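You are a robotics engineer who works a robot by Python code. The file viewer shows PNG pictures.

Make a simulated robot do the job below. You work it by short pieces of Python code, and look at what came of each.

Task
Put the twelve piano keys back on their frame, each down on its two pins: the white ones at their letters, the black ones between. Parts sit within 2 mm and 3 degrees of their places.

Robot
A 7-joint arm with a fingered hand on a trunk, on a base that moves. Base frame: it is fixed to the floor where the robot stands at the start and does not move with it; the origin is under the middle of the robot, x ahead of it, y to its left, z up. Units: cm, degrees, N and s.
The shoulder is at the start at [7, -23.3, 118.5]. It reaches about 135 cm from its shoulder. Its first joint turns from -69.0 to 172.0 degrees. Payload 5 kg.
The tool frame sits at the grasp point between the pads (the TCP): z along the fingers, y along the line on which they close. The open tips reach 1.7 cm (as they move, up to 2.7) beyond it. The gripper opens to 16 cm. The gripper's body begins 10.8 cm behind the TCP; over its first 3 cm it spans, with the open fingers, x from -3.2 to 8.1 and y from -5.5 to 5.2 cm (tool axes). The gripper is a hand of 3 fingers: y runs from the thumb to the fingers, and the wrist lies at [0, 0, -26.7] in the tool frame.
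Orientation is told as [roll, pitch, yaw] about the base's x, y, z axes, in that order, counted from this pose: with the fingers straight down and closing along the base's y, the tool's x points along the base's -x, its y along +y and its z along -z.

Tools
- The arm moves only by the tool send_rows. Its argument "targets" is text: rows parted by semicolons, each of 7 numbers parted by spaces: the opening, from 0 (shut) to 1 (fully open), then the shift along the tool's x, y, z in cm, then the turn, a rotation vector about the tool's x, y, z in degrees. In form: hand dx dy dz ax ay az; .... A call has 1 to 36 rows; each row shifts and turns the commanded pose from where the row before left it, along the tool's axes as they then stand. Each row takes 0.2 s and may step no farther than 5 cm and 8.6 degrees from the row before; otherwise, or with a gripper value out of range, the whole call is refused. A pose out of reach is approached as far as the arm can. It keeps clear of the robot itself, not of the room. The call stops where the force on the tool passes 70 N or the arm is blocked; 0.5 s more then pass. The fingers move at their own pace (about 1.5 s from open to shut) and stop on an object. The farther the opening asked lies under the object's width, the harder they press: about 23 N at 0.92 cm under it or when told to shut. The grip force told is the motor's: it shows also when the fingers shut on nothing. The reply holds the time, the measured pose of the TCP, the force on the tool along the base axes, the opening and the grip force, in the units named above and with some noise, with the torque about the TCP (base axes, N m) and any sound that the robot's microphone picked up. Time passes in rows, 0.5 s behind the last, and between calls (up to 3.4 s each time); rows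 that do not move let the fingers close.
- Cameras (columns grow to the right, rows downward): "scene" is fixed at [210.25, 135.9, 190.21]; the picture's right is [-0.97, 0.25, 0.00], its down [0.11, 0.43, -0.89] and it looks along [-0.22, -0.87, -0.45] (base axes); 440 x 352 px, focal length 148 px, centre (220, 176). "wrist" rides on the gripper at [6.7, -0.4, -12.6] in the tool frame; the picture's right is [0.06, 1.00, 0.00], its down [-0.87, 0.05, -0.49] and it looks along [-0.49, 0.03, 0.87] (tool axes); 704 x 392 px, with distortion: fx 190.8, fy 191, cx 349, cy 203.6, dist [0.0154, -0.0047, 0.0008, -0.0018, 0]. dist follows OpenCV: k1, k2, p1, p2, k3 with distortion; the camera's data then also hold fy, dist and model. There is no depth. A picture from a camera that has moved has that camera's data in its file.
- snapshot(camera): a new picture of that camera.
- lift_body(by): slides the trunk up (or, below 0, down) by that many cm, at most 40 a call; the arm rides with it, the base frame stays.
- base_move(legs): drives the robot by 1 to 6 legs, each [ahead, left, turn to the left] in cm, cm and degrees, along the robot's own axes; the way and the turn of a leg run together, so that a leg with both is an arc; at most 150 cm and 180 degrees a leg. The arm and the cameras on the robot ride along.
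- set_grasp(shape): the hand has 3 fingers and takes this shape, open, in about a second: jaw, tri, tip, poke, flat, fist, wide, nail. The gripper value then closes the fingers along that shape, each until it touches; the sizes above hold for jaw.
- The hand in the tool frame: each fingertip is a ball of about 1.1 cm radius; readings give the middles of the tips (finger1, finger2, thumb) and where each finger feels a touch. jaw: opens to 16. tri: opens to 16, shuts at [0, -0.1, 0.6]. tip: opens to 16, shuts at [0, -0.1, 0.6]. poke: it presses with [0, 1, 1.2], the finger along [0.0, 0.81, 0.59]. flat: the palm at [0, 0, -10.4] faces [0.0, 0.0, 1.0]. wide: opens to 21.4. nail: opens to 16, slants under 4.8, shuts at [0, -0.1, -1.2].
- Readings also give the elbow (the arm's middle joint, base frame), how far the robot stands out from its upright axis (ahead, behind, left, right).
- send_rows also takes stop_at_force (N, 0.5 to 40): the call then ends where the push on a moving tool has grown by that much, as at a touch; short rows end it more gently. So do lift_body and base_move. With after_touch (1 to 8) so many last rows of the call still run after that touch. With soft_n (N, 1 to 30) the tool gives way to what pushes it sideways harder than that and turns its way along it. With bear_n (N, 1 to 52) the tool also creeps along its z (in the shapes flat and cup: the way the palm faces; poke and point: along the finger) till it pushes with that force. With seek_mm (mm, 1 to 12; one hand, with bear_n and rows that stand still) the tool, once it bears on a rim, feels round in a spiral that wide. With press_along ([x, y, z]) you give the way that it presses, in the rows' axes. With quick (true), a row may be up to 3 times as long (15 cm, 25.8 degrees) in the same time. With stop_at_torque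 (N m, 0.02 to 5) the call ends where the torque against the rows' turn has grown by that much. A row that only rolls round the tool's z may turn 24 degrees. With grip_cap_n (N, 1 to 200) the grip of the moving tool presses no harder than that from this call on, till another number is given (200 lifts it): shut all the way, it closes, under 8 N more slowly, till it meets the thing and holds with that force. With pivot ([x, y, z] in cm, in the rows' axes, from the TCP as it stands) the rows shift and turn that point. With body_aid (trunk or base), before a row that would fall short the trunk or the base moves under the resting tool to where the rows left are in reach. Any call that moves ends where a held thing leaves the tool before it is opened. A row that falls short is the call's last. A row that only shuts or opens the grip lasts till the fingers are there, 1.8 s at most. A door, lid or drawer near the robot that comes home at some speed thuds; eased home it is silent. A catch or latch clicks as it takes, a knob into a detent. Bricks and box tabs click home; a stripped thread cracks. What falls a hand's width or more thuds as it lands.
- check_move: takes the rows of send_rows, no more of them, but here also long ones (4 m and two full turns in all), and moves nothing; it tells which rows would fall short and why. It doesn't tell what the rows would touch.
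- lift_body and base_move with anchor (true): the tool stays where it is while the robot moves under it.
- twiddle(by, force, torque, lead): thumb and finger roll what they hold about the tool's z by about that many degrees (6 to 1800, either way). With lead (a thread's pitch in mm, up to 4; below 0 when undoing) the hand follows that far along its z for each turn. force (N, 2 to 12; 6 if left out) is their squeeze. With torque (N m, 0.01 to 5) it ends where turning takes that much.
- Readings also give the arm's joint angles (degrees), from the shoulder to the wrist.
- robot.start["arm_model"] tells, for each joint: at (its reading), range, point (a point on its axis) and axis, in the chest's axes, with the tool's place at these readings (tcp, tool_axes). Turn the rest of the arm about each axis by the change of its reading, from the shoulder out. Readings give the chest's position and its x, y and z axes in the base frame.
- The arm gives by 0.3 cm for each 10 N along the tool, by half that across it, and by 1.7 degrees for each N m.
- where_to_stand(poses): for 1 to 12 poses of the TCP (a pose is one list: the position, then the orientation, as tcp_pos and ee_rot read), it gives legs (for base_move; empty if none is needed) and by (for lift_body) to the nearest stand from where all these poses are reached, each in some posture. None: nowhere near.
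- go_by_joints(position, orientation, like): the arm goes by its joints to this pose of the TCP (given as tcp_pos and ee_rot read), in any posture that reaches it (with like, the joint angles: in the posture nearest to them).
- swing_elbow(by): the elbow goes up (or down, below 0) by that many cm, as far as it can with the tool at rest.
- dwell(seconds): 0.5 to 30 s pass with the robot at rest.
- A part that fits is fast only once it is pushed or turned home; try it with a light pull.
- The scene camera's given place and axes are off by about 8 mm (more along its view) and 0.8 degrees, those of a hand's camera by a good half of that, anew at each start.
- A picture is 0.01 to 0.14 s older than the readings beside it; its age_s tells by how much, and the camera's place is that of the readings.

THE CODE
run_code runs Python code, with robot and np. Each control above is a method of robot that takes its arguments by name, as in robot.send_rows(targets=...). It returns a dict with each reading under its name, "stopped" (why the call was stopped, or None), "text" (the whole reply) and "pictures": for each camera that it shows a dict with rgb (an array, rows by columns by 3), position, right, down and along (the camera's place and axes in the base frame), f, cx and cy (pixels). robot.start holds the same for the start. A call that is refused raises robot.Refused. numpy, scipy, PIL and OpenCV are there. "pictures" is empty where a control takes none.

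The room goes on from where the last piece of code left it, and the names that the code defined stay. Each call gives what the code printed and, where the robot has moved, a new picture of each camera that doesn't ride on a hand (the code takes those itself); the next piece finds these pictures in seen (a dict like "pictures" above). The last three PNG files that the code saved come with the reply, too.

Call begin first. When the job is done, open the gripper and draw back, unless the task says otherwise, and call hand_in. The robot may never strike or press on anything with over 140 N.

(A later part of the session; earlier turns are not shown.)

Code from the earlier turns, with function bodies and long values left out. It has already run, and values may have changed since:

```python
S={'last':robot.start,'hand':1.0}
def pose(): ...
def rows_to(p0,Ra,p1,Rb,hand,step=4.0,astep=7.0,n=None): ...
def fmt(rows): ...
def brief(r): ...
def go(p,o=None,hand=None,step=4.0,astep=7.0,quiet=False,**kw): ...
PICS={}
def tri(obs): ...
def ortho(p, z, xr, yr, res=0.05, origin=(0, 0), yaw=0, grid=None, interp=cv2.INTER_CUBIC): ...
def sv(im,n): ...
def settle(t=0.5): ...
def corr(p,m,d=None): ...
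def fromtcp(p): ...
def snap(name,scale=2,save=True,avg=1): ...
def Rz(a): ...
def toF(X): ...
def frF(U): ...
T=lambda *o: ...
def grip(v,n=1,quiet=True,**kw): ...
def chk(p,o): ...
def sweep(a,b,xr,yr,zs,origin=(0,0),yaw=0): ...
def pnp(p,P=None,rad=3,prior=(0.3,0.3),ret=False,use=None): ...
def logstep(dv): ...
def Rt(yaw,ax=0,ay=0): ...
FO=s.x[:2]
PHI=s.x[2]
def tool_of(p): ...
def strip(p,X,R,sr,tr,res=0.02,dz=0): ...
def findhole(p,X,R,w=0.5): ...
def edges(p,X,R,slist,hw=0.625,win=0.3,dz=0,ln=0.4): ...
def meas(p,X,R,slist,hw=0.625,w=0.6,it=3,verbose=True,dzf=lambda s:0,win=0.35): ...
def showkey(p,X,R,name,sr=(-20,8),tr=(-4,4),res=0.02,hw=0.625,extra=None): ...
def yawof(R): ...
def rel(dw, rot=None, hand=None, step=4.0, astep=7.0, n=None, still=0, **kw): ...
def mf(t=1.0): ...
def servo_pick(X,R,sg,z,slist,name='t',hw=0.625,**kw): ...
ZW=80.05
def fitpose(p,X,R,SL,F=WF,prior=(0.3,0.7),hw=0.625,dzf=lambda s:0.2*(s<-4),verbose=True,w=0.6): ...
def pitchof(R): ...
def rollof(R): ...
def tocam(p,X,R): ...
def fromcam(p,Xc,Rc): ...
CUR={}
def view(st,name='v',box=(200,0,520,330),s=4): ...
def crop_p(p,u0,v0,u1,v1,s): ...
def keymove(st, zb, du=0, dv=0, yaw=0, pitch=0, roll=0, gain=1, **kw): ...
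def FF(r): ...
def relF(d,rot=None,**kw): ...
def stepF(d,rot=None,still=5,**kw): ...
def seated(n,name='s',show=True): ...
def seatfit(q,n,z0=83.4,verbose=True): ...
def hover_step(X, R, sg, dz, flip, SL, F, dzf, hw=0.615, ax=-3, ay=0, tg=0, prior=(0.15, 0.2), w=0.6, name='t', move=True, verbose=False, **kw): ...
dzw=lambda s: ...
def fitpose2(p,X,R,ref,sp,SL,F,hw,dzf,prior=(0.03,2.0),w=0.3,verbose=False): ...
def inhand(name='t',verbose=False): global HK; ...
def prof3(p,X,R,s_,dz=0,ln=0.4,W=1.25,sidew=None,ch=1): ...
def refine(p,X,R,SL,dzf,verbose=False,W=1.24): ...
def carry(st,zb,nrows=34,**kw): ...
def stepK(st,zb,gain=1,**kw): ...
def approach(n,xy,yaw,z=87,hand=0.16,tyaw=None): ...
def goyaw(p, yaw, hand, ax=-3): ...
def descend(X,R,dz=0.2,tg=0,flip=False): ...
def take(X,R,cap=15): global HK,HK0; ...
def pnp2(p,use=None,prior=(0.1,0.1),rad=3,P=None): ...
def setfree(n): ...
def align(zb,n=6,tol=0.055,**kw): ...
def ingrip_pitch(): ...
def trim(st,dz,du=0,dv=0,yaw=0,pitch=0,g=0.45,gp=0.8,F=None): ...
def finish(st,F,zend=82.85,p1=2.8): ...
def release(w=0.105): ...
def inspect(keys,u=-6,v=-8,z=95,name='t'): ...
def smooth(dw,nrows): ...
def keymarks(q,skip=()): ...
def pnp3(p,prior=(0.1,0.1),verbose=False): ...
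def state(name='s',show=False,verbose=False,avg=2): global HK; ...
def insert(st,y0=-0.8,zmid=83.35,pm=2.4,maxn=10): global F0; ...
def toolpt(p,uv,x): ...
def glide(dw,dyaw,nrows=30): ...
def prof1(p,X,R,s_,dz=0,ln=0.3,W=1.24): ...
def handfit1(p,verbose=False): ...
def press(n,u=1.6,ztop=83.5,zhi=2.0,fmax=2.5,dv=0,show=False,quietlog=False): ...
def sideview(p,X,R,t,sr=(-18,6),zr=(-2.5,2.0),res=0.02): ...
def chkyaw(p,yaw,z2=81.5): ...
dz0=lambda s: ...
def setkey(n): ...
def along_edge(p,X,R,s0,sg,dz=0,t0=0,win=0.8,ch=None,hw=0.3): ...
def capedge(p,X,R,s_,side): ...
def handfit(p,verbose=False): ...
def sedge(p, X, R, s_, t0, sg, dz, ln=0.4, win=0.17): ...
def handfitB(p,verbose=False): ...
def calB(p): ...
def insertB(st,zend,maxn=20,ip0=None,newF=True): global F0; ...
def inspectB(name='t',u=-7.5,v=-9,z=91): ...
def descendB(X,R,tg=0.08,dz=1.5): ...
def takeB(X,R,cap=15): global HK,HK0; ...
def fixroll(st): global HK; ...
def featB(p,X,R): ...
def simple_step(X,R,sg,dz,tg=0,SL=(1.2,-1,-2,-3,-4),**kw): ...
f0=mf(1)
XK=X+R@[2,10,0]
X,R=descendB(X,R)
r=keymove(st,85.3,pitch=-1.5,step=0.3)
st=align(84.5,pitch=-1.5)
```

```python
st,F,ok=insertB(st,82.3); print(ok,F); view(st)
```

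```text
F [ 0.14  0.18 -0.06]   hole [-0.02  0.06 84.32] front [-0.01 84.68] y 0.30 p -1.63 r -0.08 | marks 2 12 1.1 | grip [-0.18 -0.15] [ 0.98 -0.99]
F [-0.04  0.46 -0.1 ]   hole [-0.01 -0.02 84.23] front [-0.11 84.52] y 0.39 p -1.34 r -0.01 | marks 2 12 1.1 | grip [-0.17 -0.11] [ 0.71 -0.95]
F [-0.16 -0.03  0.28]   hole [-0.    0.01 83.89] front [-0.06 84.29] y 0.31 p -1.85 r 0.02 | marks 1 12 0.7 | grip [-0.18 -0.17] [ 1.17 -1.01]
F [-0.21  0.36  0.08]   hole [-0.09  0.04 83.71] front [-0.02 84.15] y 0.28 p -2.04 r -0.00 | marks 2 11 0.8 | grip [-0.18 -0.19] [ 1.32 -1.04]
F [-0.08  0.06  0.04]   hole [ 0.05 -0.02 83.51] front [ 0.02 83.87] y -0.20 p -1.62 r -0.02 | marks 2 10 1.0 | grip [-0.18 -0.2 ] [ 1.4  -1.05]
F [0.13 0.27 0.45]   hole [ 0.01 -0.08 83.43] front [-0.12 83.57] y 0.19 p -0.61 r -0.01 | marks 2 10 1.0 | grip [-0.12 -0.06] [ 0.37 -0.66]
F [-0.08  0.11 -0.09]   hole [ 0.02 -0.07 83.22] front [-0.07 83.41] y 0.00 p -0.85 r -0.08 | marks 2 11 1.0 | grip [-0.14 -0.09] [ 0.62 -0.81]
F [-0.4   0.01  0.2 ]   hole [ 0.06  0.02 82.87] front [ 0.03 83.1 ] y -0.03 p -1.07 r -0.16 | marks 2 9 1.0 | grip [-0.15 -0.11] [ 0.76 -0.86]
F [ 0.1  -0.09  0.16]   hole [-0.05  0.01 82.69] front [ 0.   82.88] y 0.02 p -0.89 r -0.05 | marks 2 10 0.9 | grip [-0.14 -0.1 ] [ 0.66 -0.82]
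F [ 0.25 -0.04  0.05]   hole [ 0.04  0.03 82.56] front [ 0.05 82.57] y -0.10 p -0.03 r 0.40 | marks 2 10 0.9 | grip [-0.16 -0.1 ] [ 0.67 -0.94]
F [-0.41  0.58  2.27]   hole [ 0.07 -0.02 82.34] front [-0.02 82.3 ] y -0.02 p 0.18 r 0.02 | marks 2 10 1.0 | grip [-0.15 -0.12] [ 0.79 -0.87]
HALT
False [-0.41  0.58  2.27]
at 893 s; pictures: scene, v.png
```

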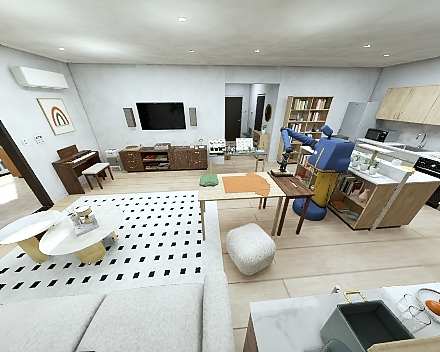

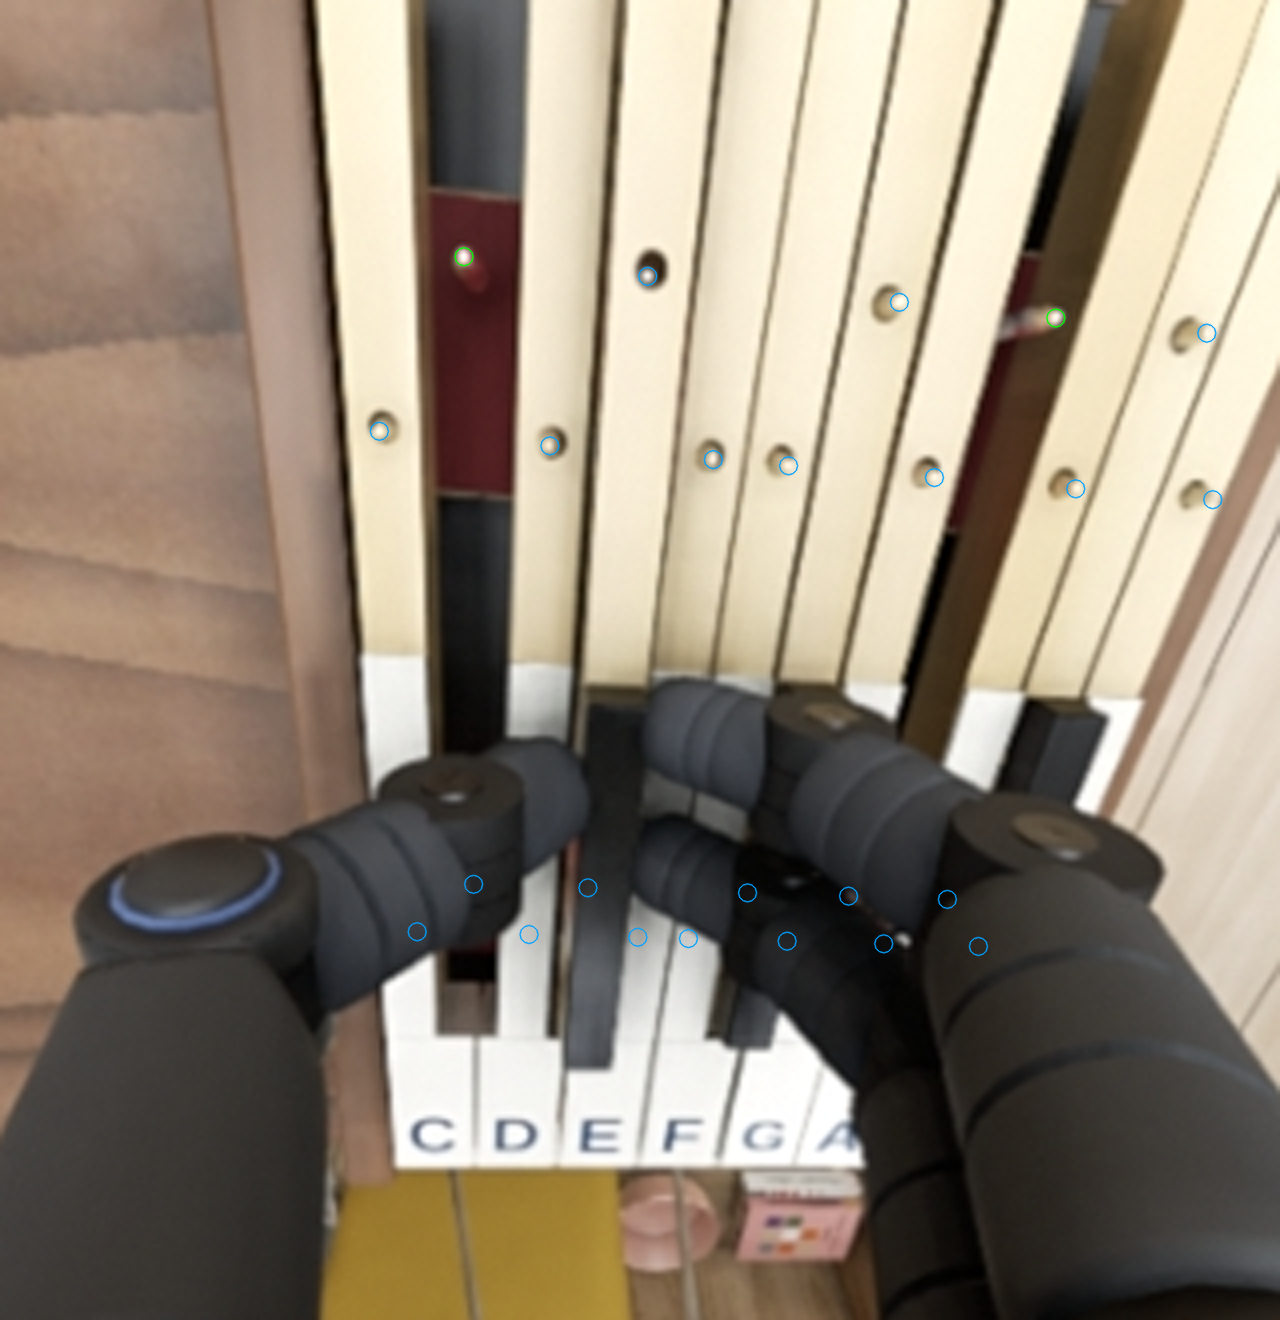

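```python
release(0.1); q=inspectB(u=-5,v=-9,z=91); CUR['HKroll']=None
```

```text
t 894.3 pos [57.07, -52.75, 85.94] rot [3.4, 1.0, 171.6] F [-0.2, -0.5, 3.2] M [0.03, 0.01, 0.0] w 1.47 g 0.0 stop None
['touch: [-, -, [-0.71, -2.16, 1.87]]']
As back end 4.514841714350991 cap front -15.668587856232794
Fs back end 4.528473316957208 cap front -15.673711356664013
Ds back end 4.465927454923962 cap front -15.678185503518149
at 898 s; pictures: scene, o1.png
```

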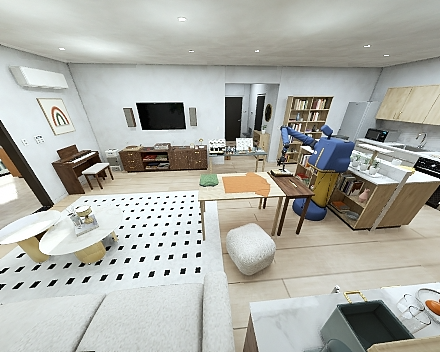

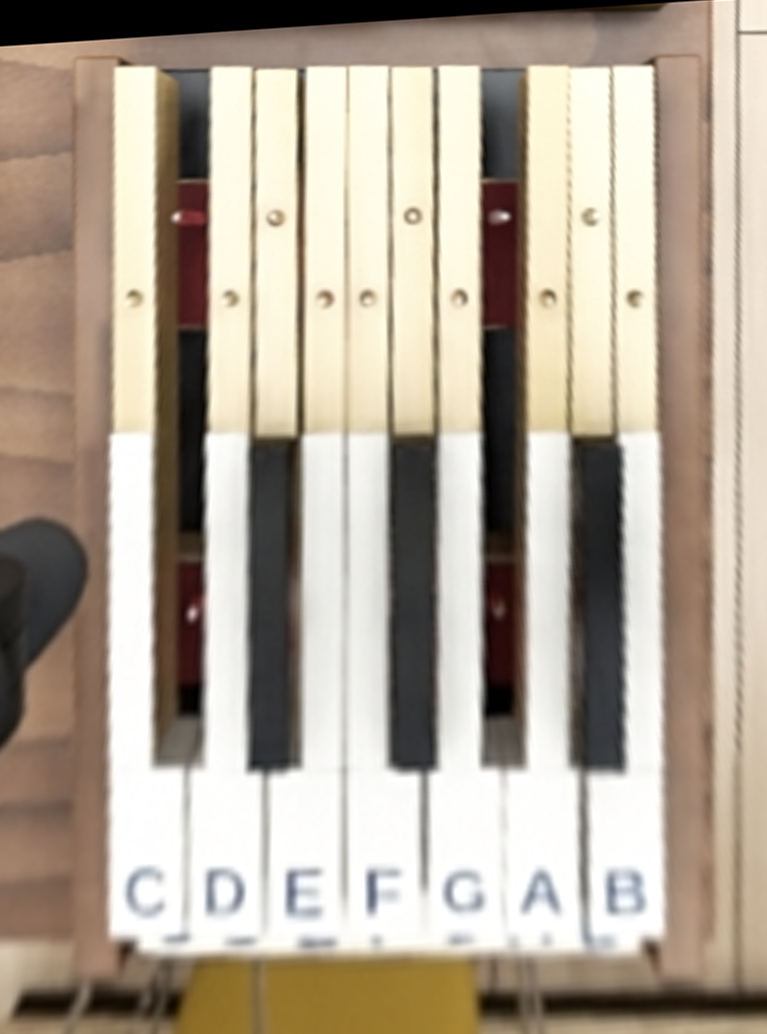

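```python
S['R']=None
go(frF([-5,-9,93]),None,hand=0.16,quiet=True)
X,R=approach('Gs',XK[:2],80.3,tyaw=260.3,z=86); setfree('Gs'); print(S['last']['joint angles'],CUR['free'])
p=snap('t')
```

```text
[ 60.13 -16.17  80.05] 80.0112187002436
[117.3, -7.1, -121.9, 105.1, -50.8, 14.8, -158.5] [7, 19]
at 903 s; pictures: scene, k.png, t.png
```

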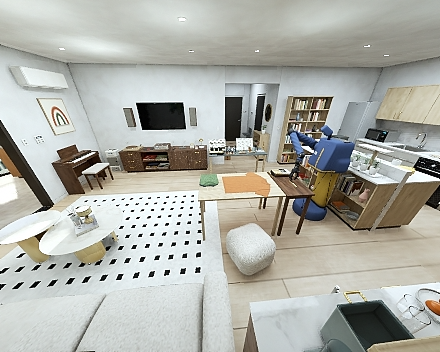

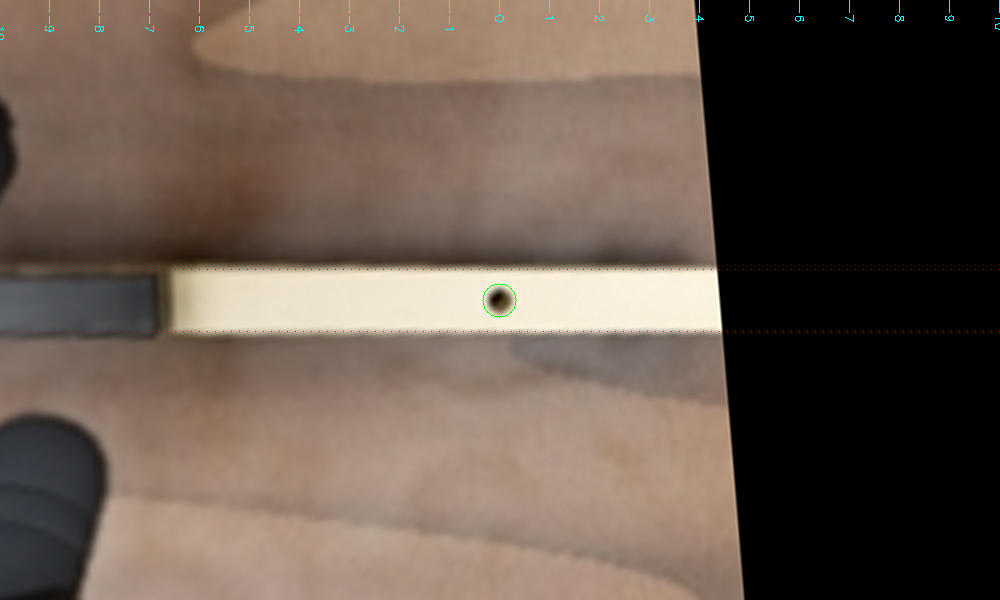

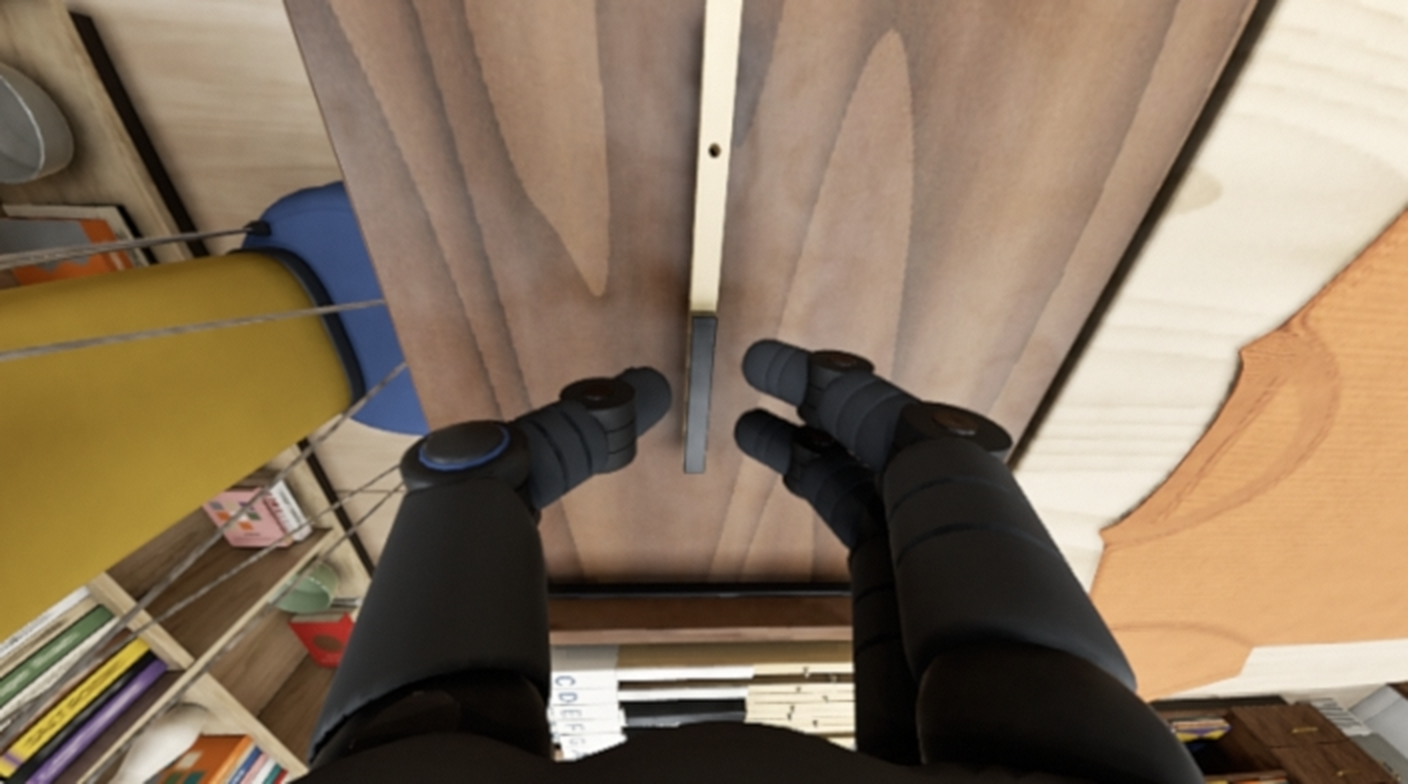

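```python
X,R=descendB(X,R,dz=1.55); st=takeB(X,R,cap=18)
```

```text
key [ 60.11 -16.18  80.22] yaw 80.01 pitch -0.07 move(key axes) [-0.08 -0.11 -1.76] turn [-0.09 -0.17 -0.31]
key [ 60.16 -16.25  80.14] yaw 80.09 pitch -0.03 move(key axes) [-0.05  0.12 -0.78] turn [-0.07 -0.06 -0.27]
key [ 60.25 -16.26  80.07] yaw 80.07 pitch -0.01 move(key axes) [-0.09 -0.05 -1.87] turn [-0.05 -0.22  0.19]
key [ 60.18 -16.33  80.05] yaw 80.00 pitch 0.00 move(key axes) [ 0.14 -0.03 -0.06] turn [0.08 0.18 0.19]
hole dia 0.44 contrast 206, line off 0.006, widths [1.25 1.25 1.25 1.26 1.26 1.26 1.28] res [ 0.    0.    0.   -0.   -0.01 -0.    0.01]
along [0.0, np.float64(-15.55)] res [-0.04  0.14  0.84 -0.25]
key [ 60.16 -16.21  80.18] yaw 80.05 pitch -0.05 move(key axes) [ 0.04 -0.03  0.09] turn [ 0.03  0.12 -0.3 ]
t 907.8 pos [58.58, -24.78, 81.51] rot [3.2, 0.0, -99.6] F [0.2, -0.4, 0.5] M [0.0, -0.01, 0.0] w 2.57 g 0.0 stop None
None
ft0 [ 0.   -0.   -0.    0.01  0.01  0.04 -0.07 -0.06 -0.06]
t 909.9 hole in tool [8.75 0.08 1.52] yaw 359.60 pitch -0.46 w 0.75 [[1.49, 0.63, 0.58], [-1.53, 0.61, 0.58], [-0.02, -0.53, 0.52]]
ft [ 0.   -0.01 -0.05  0.01  0.02  0.02 -0.01 -0.01 -0.01]
t 911.6 hole in tool [8.74 0.07 1.57] yaw 359.61 pitch -0.76 w 0.74 [[1.54, 0.69, 0.56], [-1.46, 0.56, 0.56], [-0.07, -0.58, 0.62]]
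t 911.6 pos [58.62, -24.76, 83.0] rot [3.2, 0.0, -99.6] F [0.8, -0.2, -1.1] M [-0.03, -0.01, 0.03] w 0.74 g 18.1 stop None
at 912 s; pictures: scene
```

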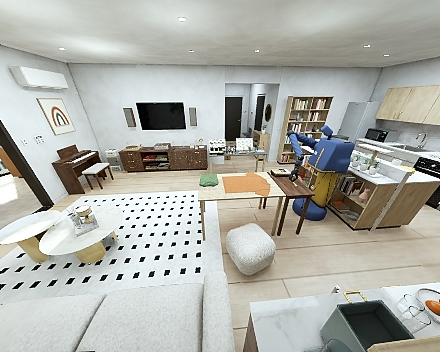

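```python
smooth([0,0,7],10); st=inhand(); st=fixroll(st)
carry(st,86.9); settle(0.5); st=state(); keymove(st,85.4,pitch=-1.5,step=0.3); st=state(); view(st)
```

```text
t 914.4 hole in tool [8.75 0.04 1.45] yaw 359.97 pitch 0.03 w 0.74 [[1.48, 0.6, 0.6], [-1.53, 0.6, 0.64], [0.0, -0.57, 0.52]]
refine [-0.   -0.    0.01  0.    0.01  0.01  0.02] a 0.002 dyaw -0.16 droll -0.38 [0.58 0.68 0.32 0.25 0.32 0.33 0.24]
wood yaw vs cap yaw -0.15778615368638782 roll -0.31829833995858436
ft0 [-0.   -0.01   nan  0.    0.03  0.04 -0.07 -0.11 -0.13]
t 914.4 hole in tool [8.75 0.04 1.44] yaw 0.07 pitch 0.09 w 0.74 [[1.48, 0.6, 0.6], [-1.53, 0.6, 0.64], [0.0, -0.57, 0.52]]
t 921.6 pos [55.87, -59.16, 90.49] rot [2.8, -0.1, 170.7] F [-0.3, -0.7, -0.7] M [0.03, -0.03, -0.01] w 0.74 g 17.8 stop None
hole [-0.09  0.13 87.04] front [ 0.13 87.04] y -0.00 p -0.01 r -0.09 | marks 1 15 0.5 | grip [0.04 0.01] [-0.09  0.2 ]
hole [ 0.    0.04 85.39] front [ 0.12 85.68] y -0.35 p -1.32 r 0.18 | marks 1 15 0.4 | grip [0.04 0.  ] [-0.02  0.19]
at 924 s; pictures: scene, v.png
```

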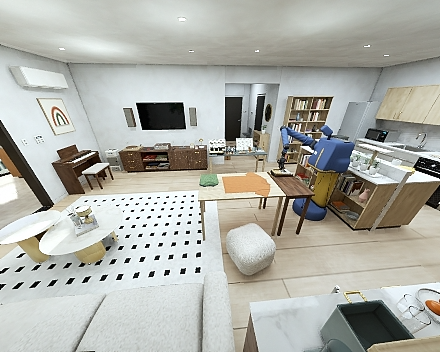

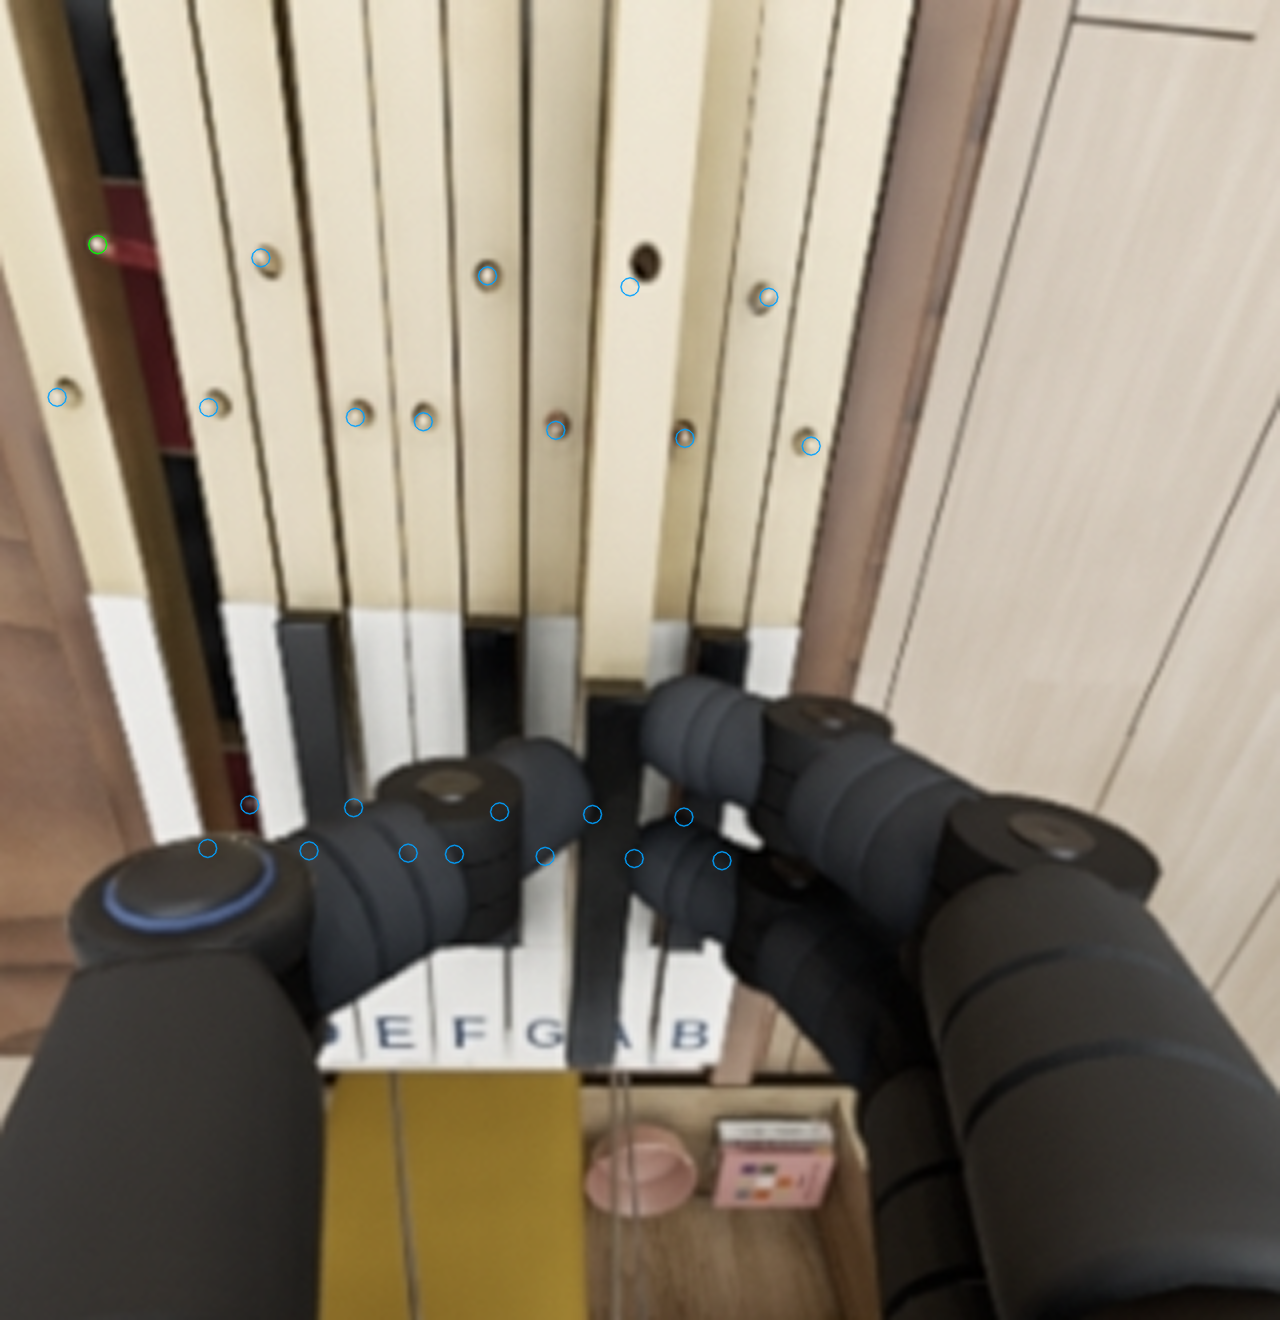

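```python
st=align(84.5,pitch=-1.5); st,F,ok=insertB(st,82.8); print(ok,F); view(st)
```

```text
hole [ 0.    0.04 85.39] front [ 0.12 85.68] y -0.35 p -1.32 r 0.18 | marks 1 16 0.4 | grip [0.04 0.  ] [-0.03  0.19]
hole [-0.06 -0.06 84.52] front [-0.07 85.  ] y 0.04 p -2.20 r -0.17 | marks 1 16 0.4 | grip [ 0.04 -0.05] [0.39 0.05]
hole [-0.02 -0.04 84.51] front [-0.03 84.89] y -0.07 p -1.74 r -0.08 | marks 1 16 0.5 | grip [ 0.04 -0.05] [0.38 0.05]
F [ 0.12  0.24 -0.2 ]   hole [-0.02 -0.03 84.24] front [ 0.   84.68] y -0.13 p -2.04 r -0.09 | marks 1 16 0.5 | grip [ 0.04 -0.09] [0.66 0.02]
F [0.14 0.17 0.3 ]   hole [ 0.03 -0.02 84.12] front [-0.12 84.38] y 0.42 p -1.22 r -0.09 | marks 1 14 0.5 | grip [ 0.12 -0.02] [0.17 0.54]
F [-0.02 -0.11 -0.21]   hole [-0.03  0.06 84.01] front [-0.03 84.29] y 0.42 p -1.28 r -0.07 | marks 1 13 0.4 | grip [ 0.11 -0.04] [0.27 0.54]
F [-0.04 -0.15  0.02]   hole [ 0.1   0.02 83.78] front [ 0.02 84.08] y -0.02 p -1.34 r -0.10 | marks 1 14 0.4 | grip [ 0.11 -0.04] [0.28 0.55]
F [ 0.13  0.22 -0.23]   hole [ 0.   -0.07 83.54] front [-0.1  83.83] y 0.12 p -1.34 r 0.02 | marks 1 13 0.5 | grip [ 0.14 -0.04] [0.29 0.72]
F [ 0.34 -0.22 -0.18]   hole [-0.01  0.02 83.28] front [ 0.03 83.74] y -0.03 p -2.11 r 0.12 | marks 1 13 0.5 | grip [ 0.09 -0.06] [0.42 0.47]
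F [-0.06  0.22 -0.1 ]   hole [ 0.03 -0.02 83.09] front [ 0.   83.43] y -0.09 p -1.58 r 0.13 | marks 1 12 0.4 | grip [ 0.09 -0.06] [0.42 0.48]
F [ 0.01 -0.38 -0.15]   hole [ 0.01  0.03 82.89] front [ 0.06 83.15] y -0.16 p -1.19 r 0.13 | marks 1 12 0.5 | grip [ 0.09 -0.07] [0.48 0.5 ]
F [-0.15 -0.48  0.93]   hole [-0.01  0.01 82.74] front [ 0.04 82.94] y -0.17 p -0.90 r 0.12 | marks 1 12 0.6 | grip [ 0.08 -0.07] [0.46 0.48]
True [-0.15 -0.48  0.93]
at 942 s; pictures: scene, v.png
```

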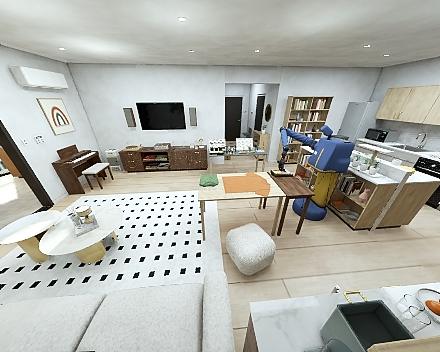

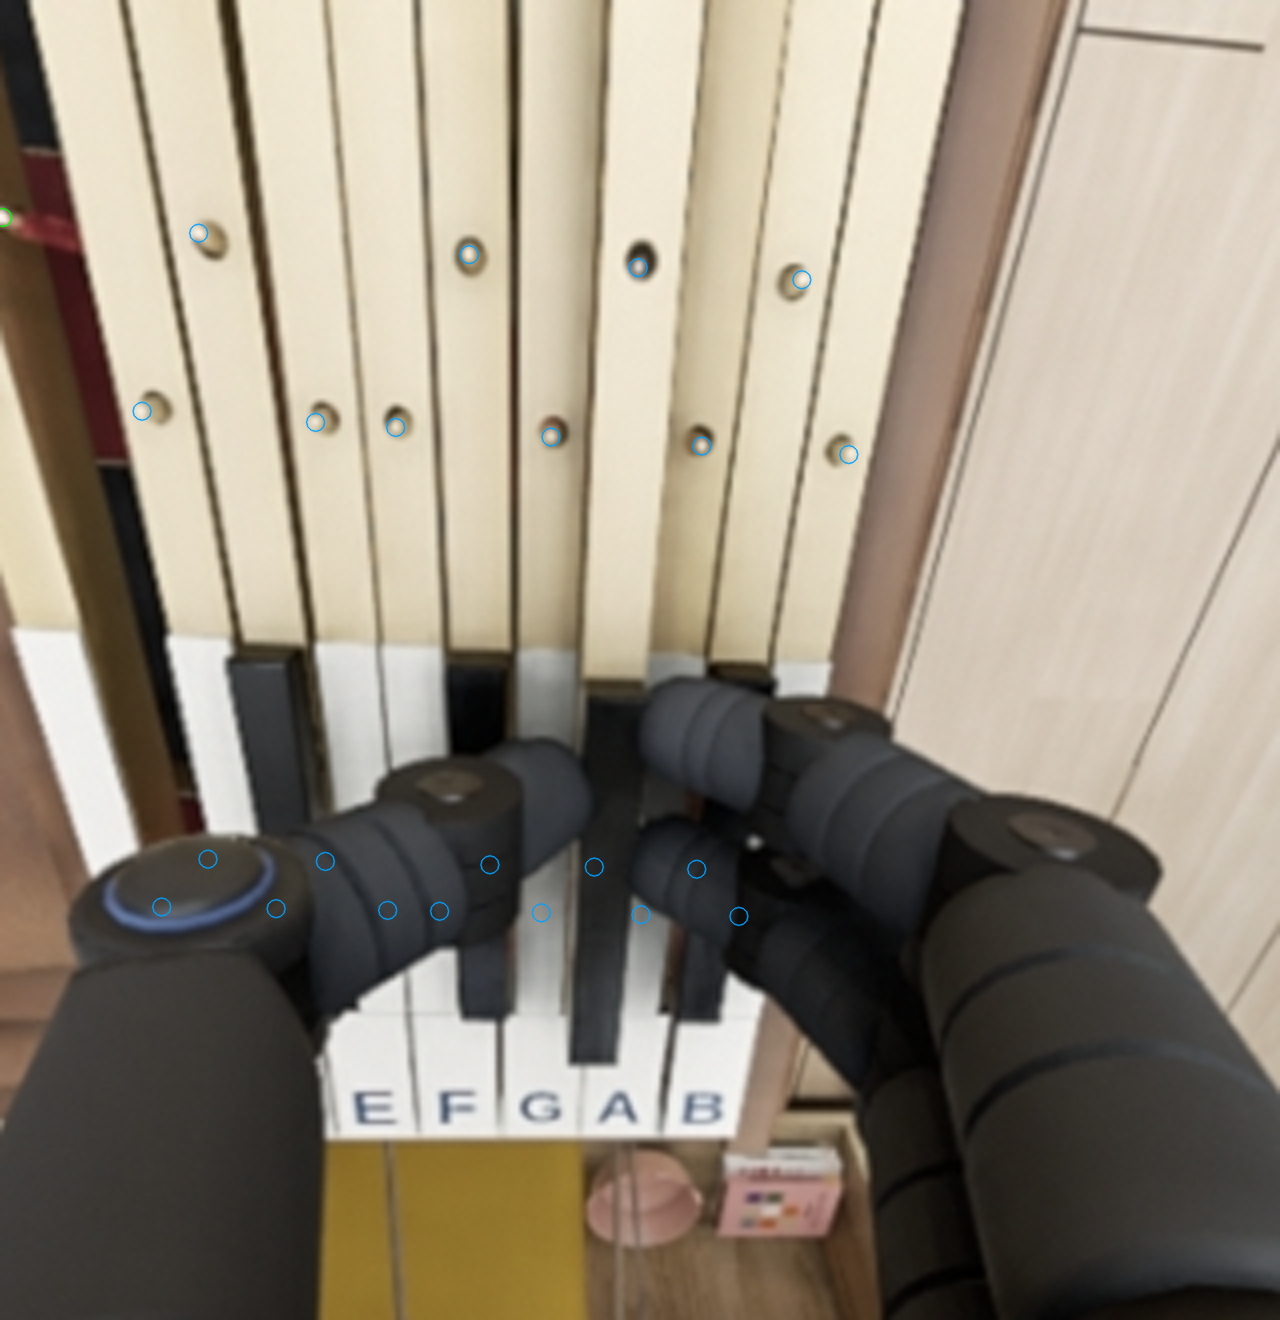

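```python
r=rel([0,0,0.08],still=3); release(0.1); q=inspectB(u=-5,v=-9,z=91); CUR['HKroll']=None
```

```text
t 944.3 pos [55.92, -59.36, 86.51] rot [2.6, -0.3, 170.3] F [0.7, -1.3, 0.6] M [-0.02, -0.01, 0.02] w 1.68 g 0.0 stop None
['touch: [-, -, [-0.76, -2.29, 1.55]]']
As back end 4.500897327190632 cap front -15.663648613310283
Fs back end 4.517114055809404 cap front -15.608059026683206
Ds back end 4.467899489196501 cap front -15.656778383776789
Gs back end 4.475567678054072 cap front -15.682989410227945
at 948 s; pictures: scene, o1.png
```

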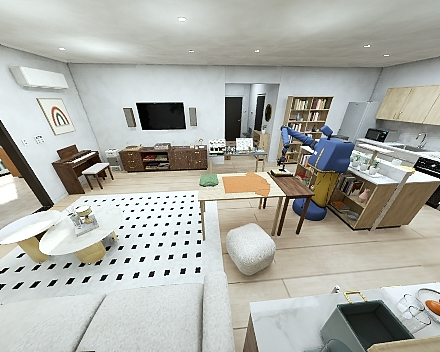

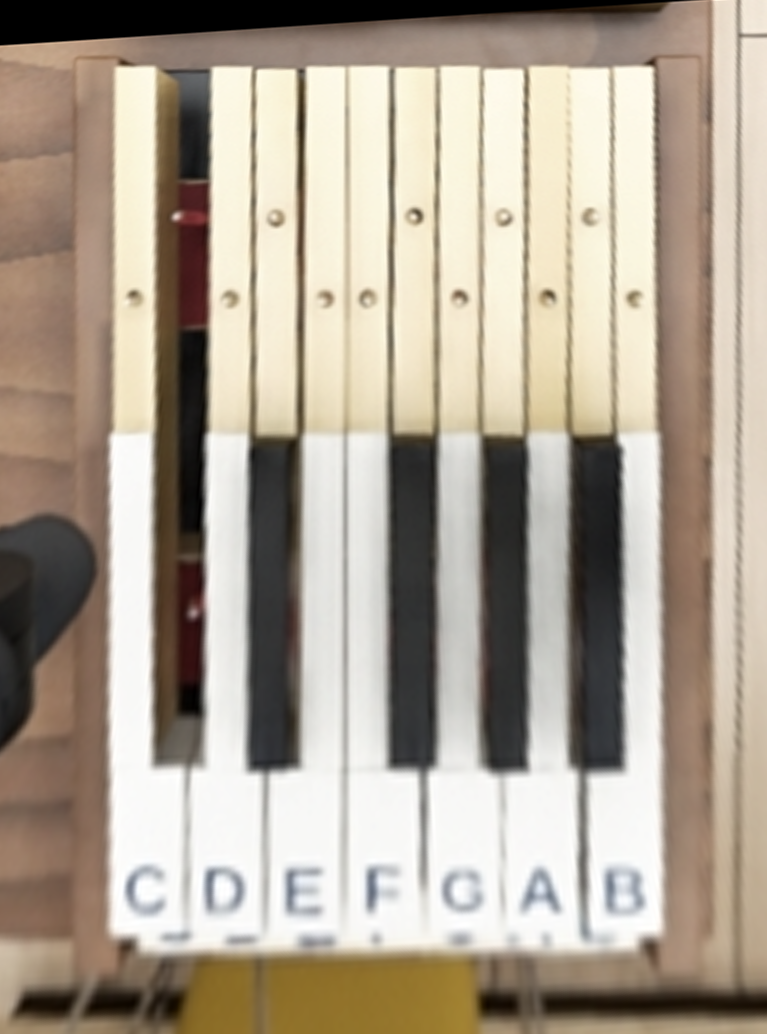

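```python
S['R']=None
go(frF([4,-7,93]),Rt(PHI+180),hand=0.9,quiet=True); settle(0.7)
p=snap('t',avg=2); q,ii,e=pnp3(p); PICS['k5']=q; print(e,len(ii),S['last']['joint angles'])
sv(ortho(q,ZW,(0,22),(-24,12),0.03,FO,PHI,grid=2),'o1')
```

```text
0.8565960629481715 16 [119.2, 23.3, -125.2, 106.9, -60.7, 18.9, -99.0]
at 950 s; pictures: scene, t.png, o1.png
```

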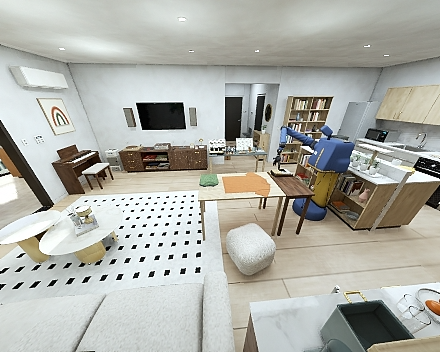

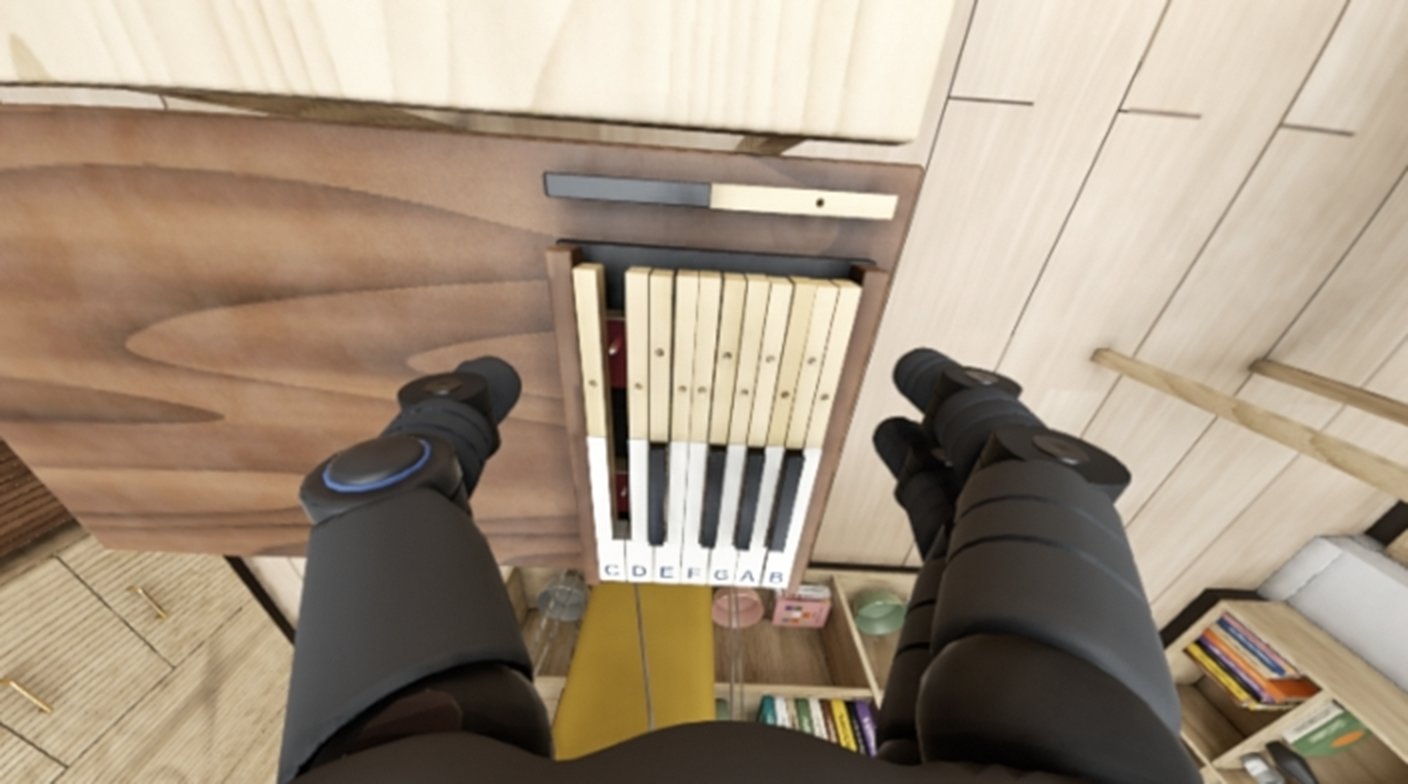

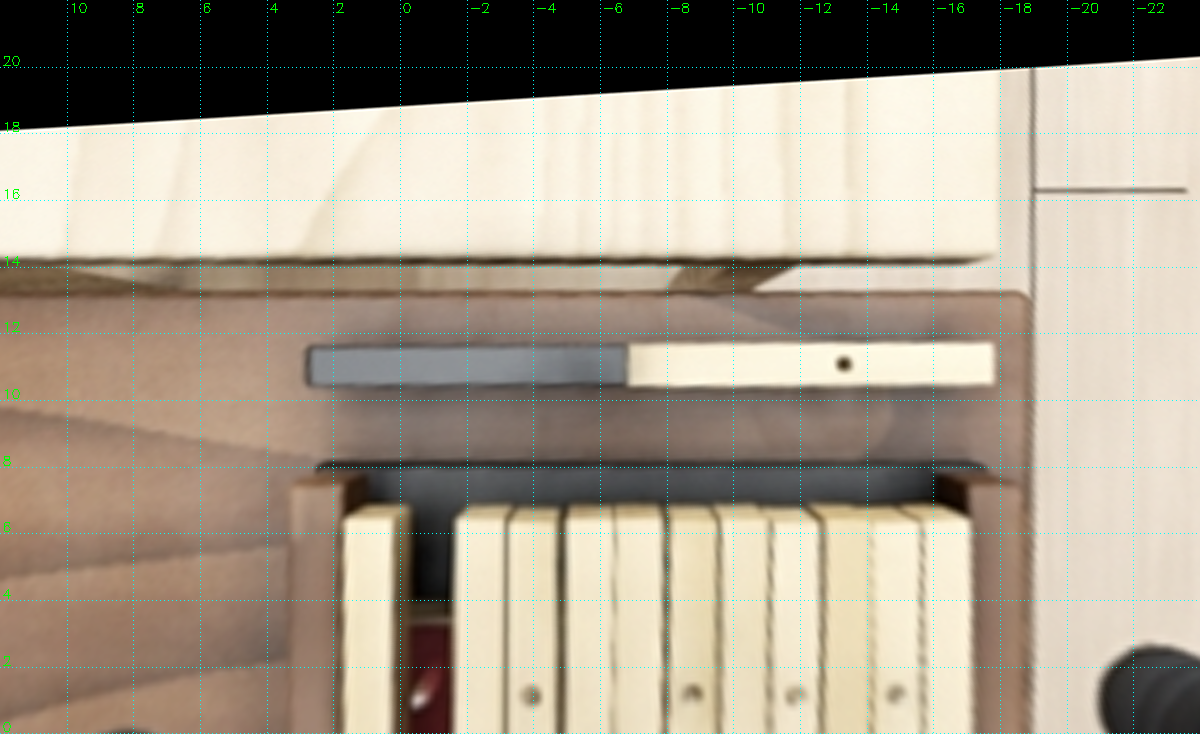

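```python
print([j['range'] for j in robot.start['arm_model']['joints']] if 'joints' in robot.start['arm_model'] else robot.start['arm_model'])
X5,R5=meas(q,frF([11.1,-13.3,ZW]),Rz(PHI-90),[2.2,1.2,-1,-2,-3,-4,-5],0.62,w=0.6); print(toF(X5),yawof(R5)-PHI)
S['R']=None
goyaw(frF([6,-4,95]),60,0.5); settle(0.5)
p=snap('t2',avg=2); print(S['last']['joint angles'])
```

```text
{'at': [115.02, 8.22, -96.8, 98.31, -83.29, 23.82, 90.03], 'range': [[-66.0, 170.0], [-23.0, 147.0], [-147.0, 147.0], [2.0, 144.0], [-84.0, 84.0], [-115.0, 115.0], [-172.0, 172.0]], 'point': [[6.44, -14.34, 0.11], [6.44, -23.14, 0.12], [21.51, -25.53, 7.25], [57.37, -27.42, 23.7], [62.82, 14.7, 20.64], [66.7, 14.68, 12.05], [66.75, 14.67, 6.55]], 'axis': [[0.0, -1.0, 0.0016], [0.4272, -0.0014, -0.9042], [0.8949, -0.1423, 0.423], [-0.4089, 0.1187, 0.9048], [0.9113, 0.0013, 0.4117], [-0.0005, 1.0, -0.0022], [0.0085, -0.0022, -1.0]], 'slides': [False, False, False, False, False, False, False], 'tcp': [66.93, 14.63, -14.62], 'tool_axes': [[-1.0, 0.0, -0.0085], [0.0, 1.0, -0.0022], [0.0085, -0.0022, -1.0]]}
hole dia 0.39 contrast 193, line off -0.006, widths [1.24 1.27 1.26 1.29 1.27 1.27 1.28] res [-0.  0. -0.  0. -0.  0. -0.]
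[ 11.08 -13.31  80.05] -89.77626780697973
[114.0, 23.1, -116.0, 100.4, -69.9, 21.3, 6.9]
at 954 s; pictures: scene, t2.png
```

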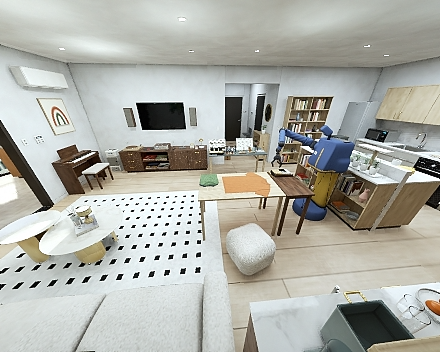

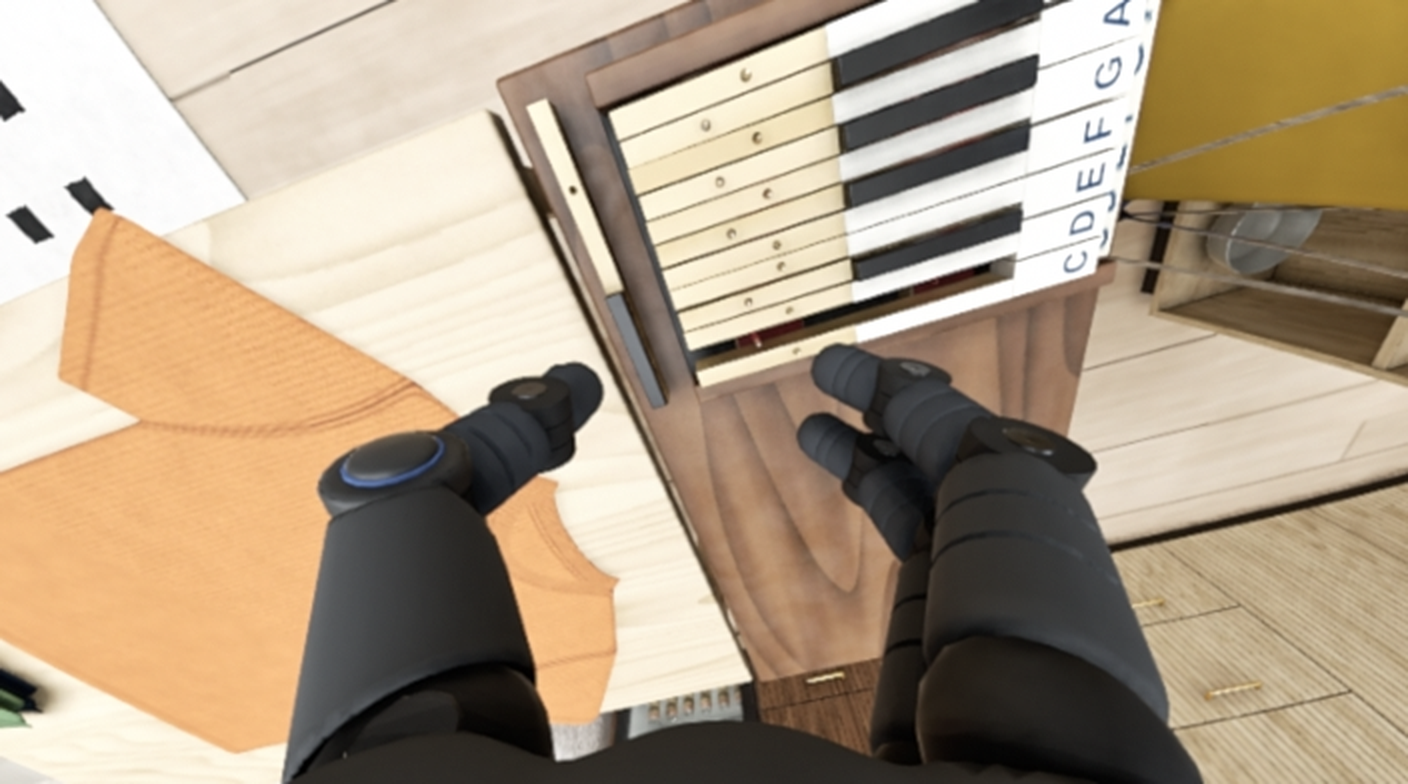

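```python
try:
    print('light table corner',toF(tri([PICS['k5'],PICS['t2']],[(918/2,138/2),(487/2,110/2)])))
except Exception as e: print(e)
tp=X5-6*R5[:,0]+[0,0,1.5]
p0,Ra=pose(); rows=[]
ys=[60,0,-60,-99.3]
for a,b in zip(ys[:-1],ys[1:]):
    rows+=rows_to(p0,Rt(a,-3),p0,Rt(b,-3),0.16,40,70)
rows+=rows_to(p0,Rt(-99.3,-3),tp,Rt(-99.3,-3),0.16,40,70)
print(robot.check_move(targets=fmt(rows))['text'])
```

```text
tri() takes 1 positional argument but 2 were given
every row is in reach
fingertips at the last pose, as now bent (base frame): [[78.7, -57.8, 81.2], [78.2, -60.8, 81.3], [68.4, -57.7, 80.8]]
at 954 s; pictures: scene
```

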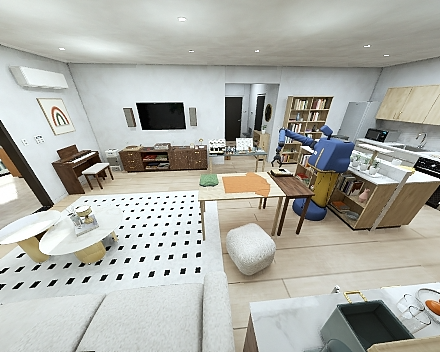

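```python
Xc,e=tri([('k5',np.array((918/2,138/2))),('t2',np.array((487/2,110/2)))]); print('light table corner',toF(Xc),e)
setkey('Cs'); S['R']=None
tp=X5-8.7*R5[:,0]
goyaw([tp[0],tp[1],91],yawof(R5)-360 if yawof(R5)>0 else yawof(R5),0.125,ax=2); go([tp[0],tp[1],87],None,quiet=True); settle(0.5)
print(S['last']['joint angles']); brief(S['last'])
p=snap('t',avg=2); X,R=meas(p,X5,R5,CUR['SL'],0.62,w=0.8); print(toF(X),yawof(R)-PHI); showkey(p,X,R,'k',sr=(-18,6),tr=(-7,6),res=0.02)
```

```text
light table corner [ 14.62 -18.89  78.03] [array([-1.1,  0.9]), array([-1.2, -0.6])]
[105.6, 21.2, -115.7, 91.5, -70.4, 15.8, 159.8]
t 961.4 pos [73.97, -55.96, 86.81] rot [-2.2, 0.3, -99.0] F [0.0, 0.0, -0.2] M [0.03, 0.01, 0.02] w 2.02 g 0.0 stop None
hole dia 0.41 contrast 161, line off 0.000, widths [1.3  1.26 1.25 1.28 1.25 1.26 1.27] res [-0.    0.    0.   -0.   -0.   -0.01  0.01]
[ 11.1  -13.18  80.05] -89.71182908663464
at 961 s; pictures: scene, t.png, k.png
```

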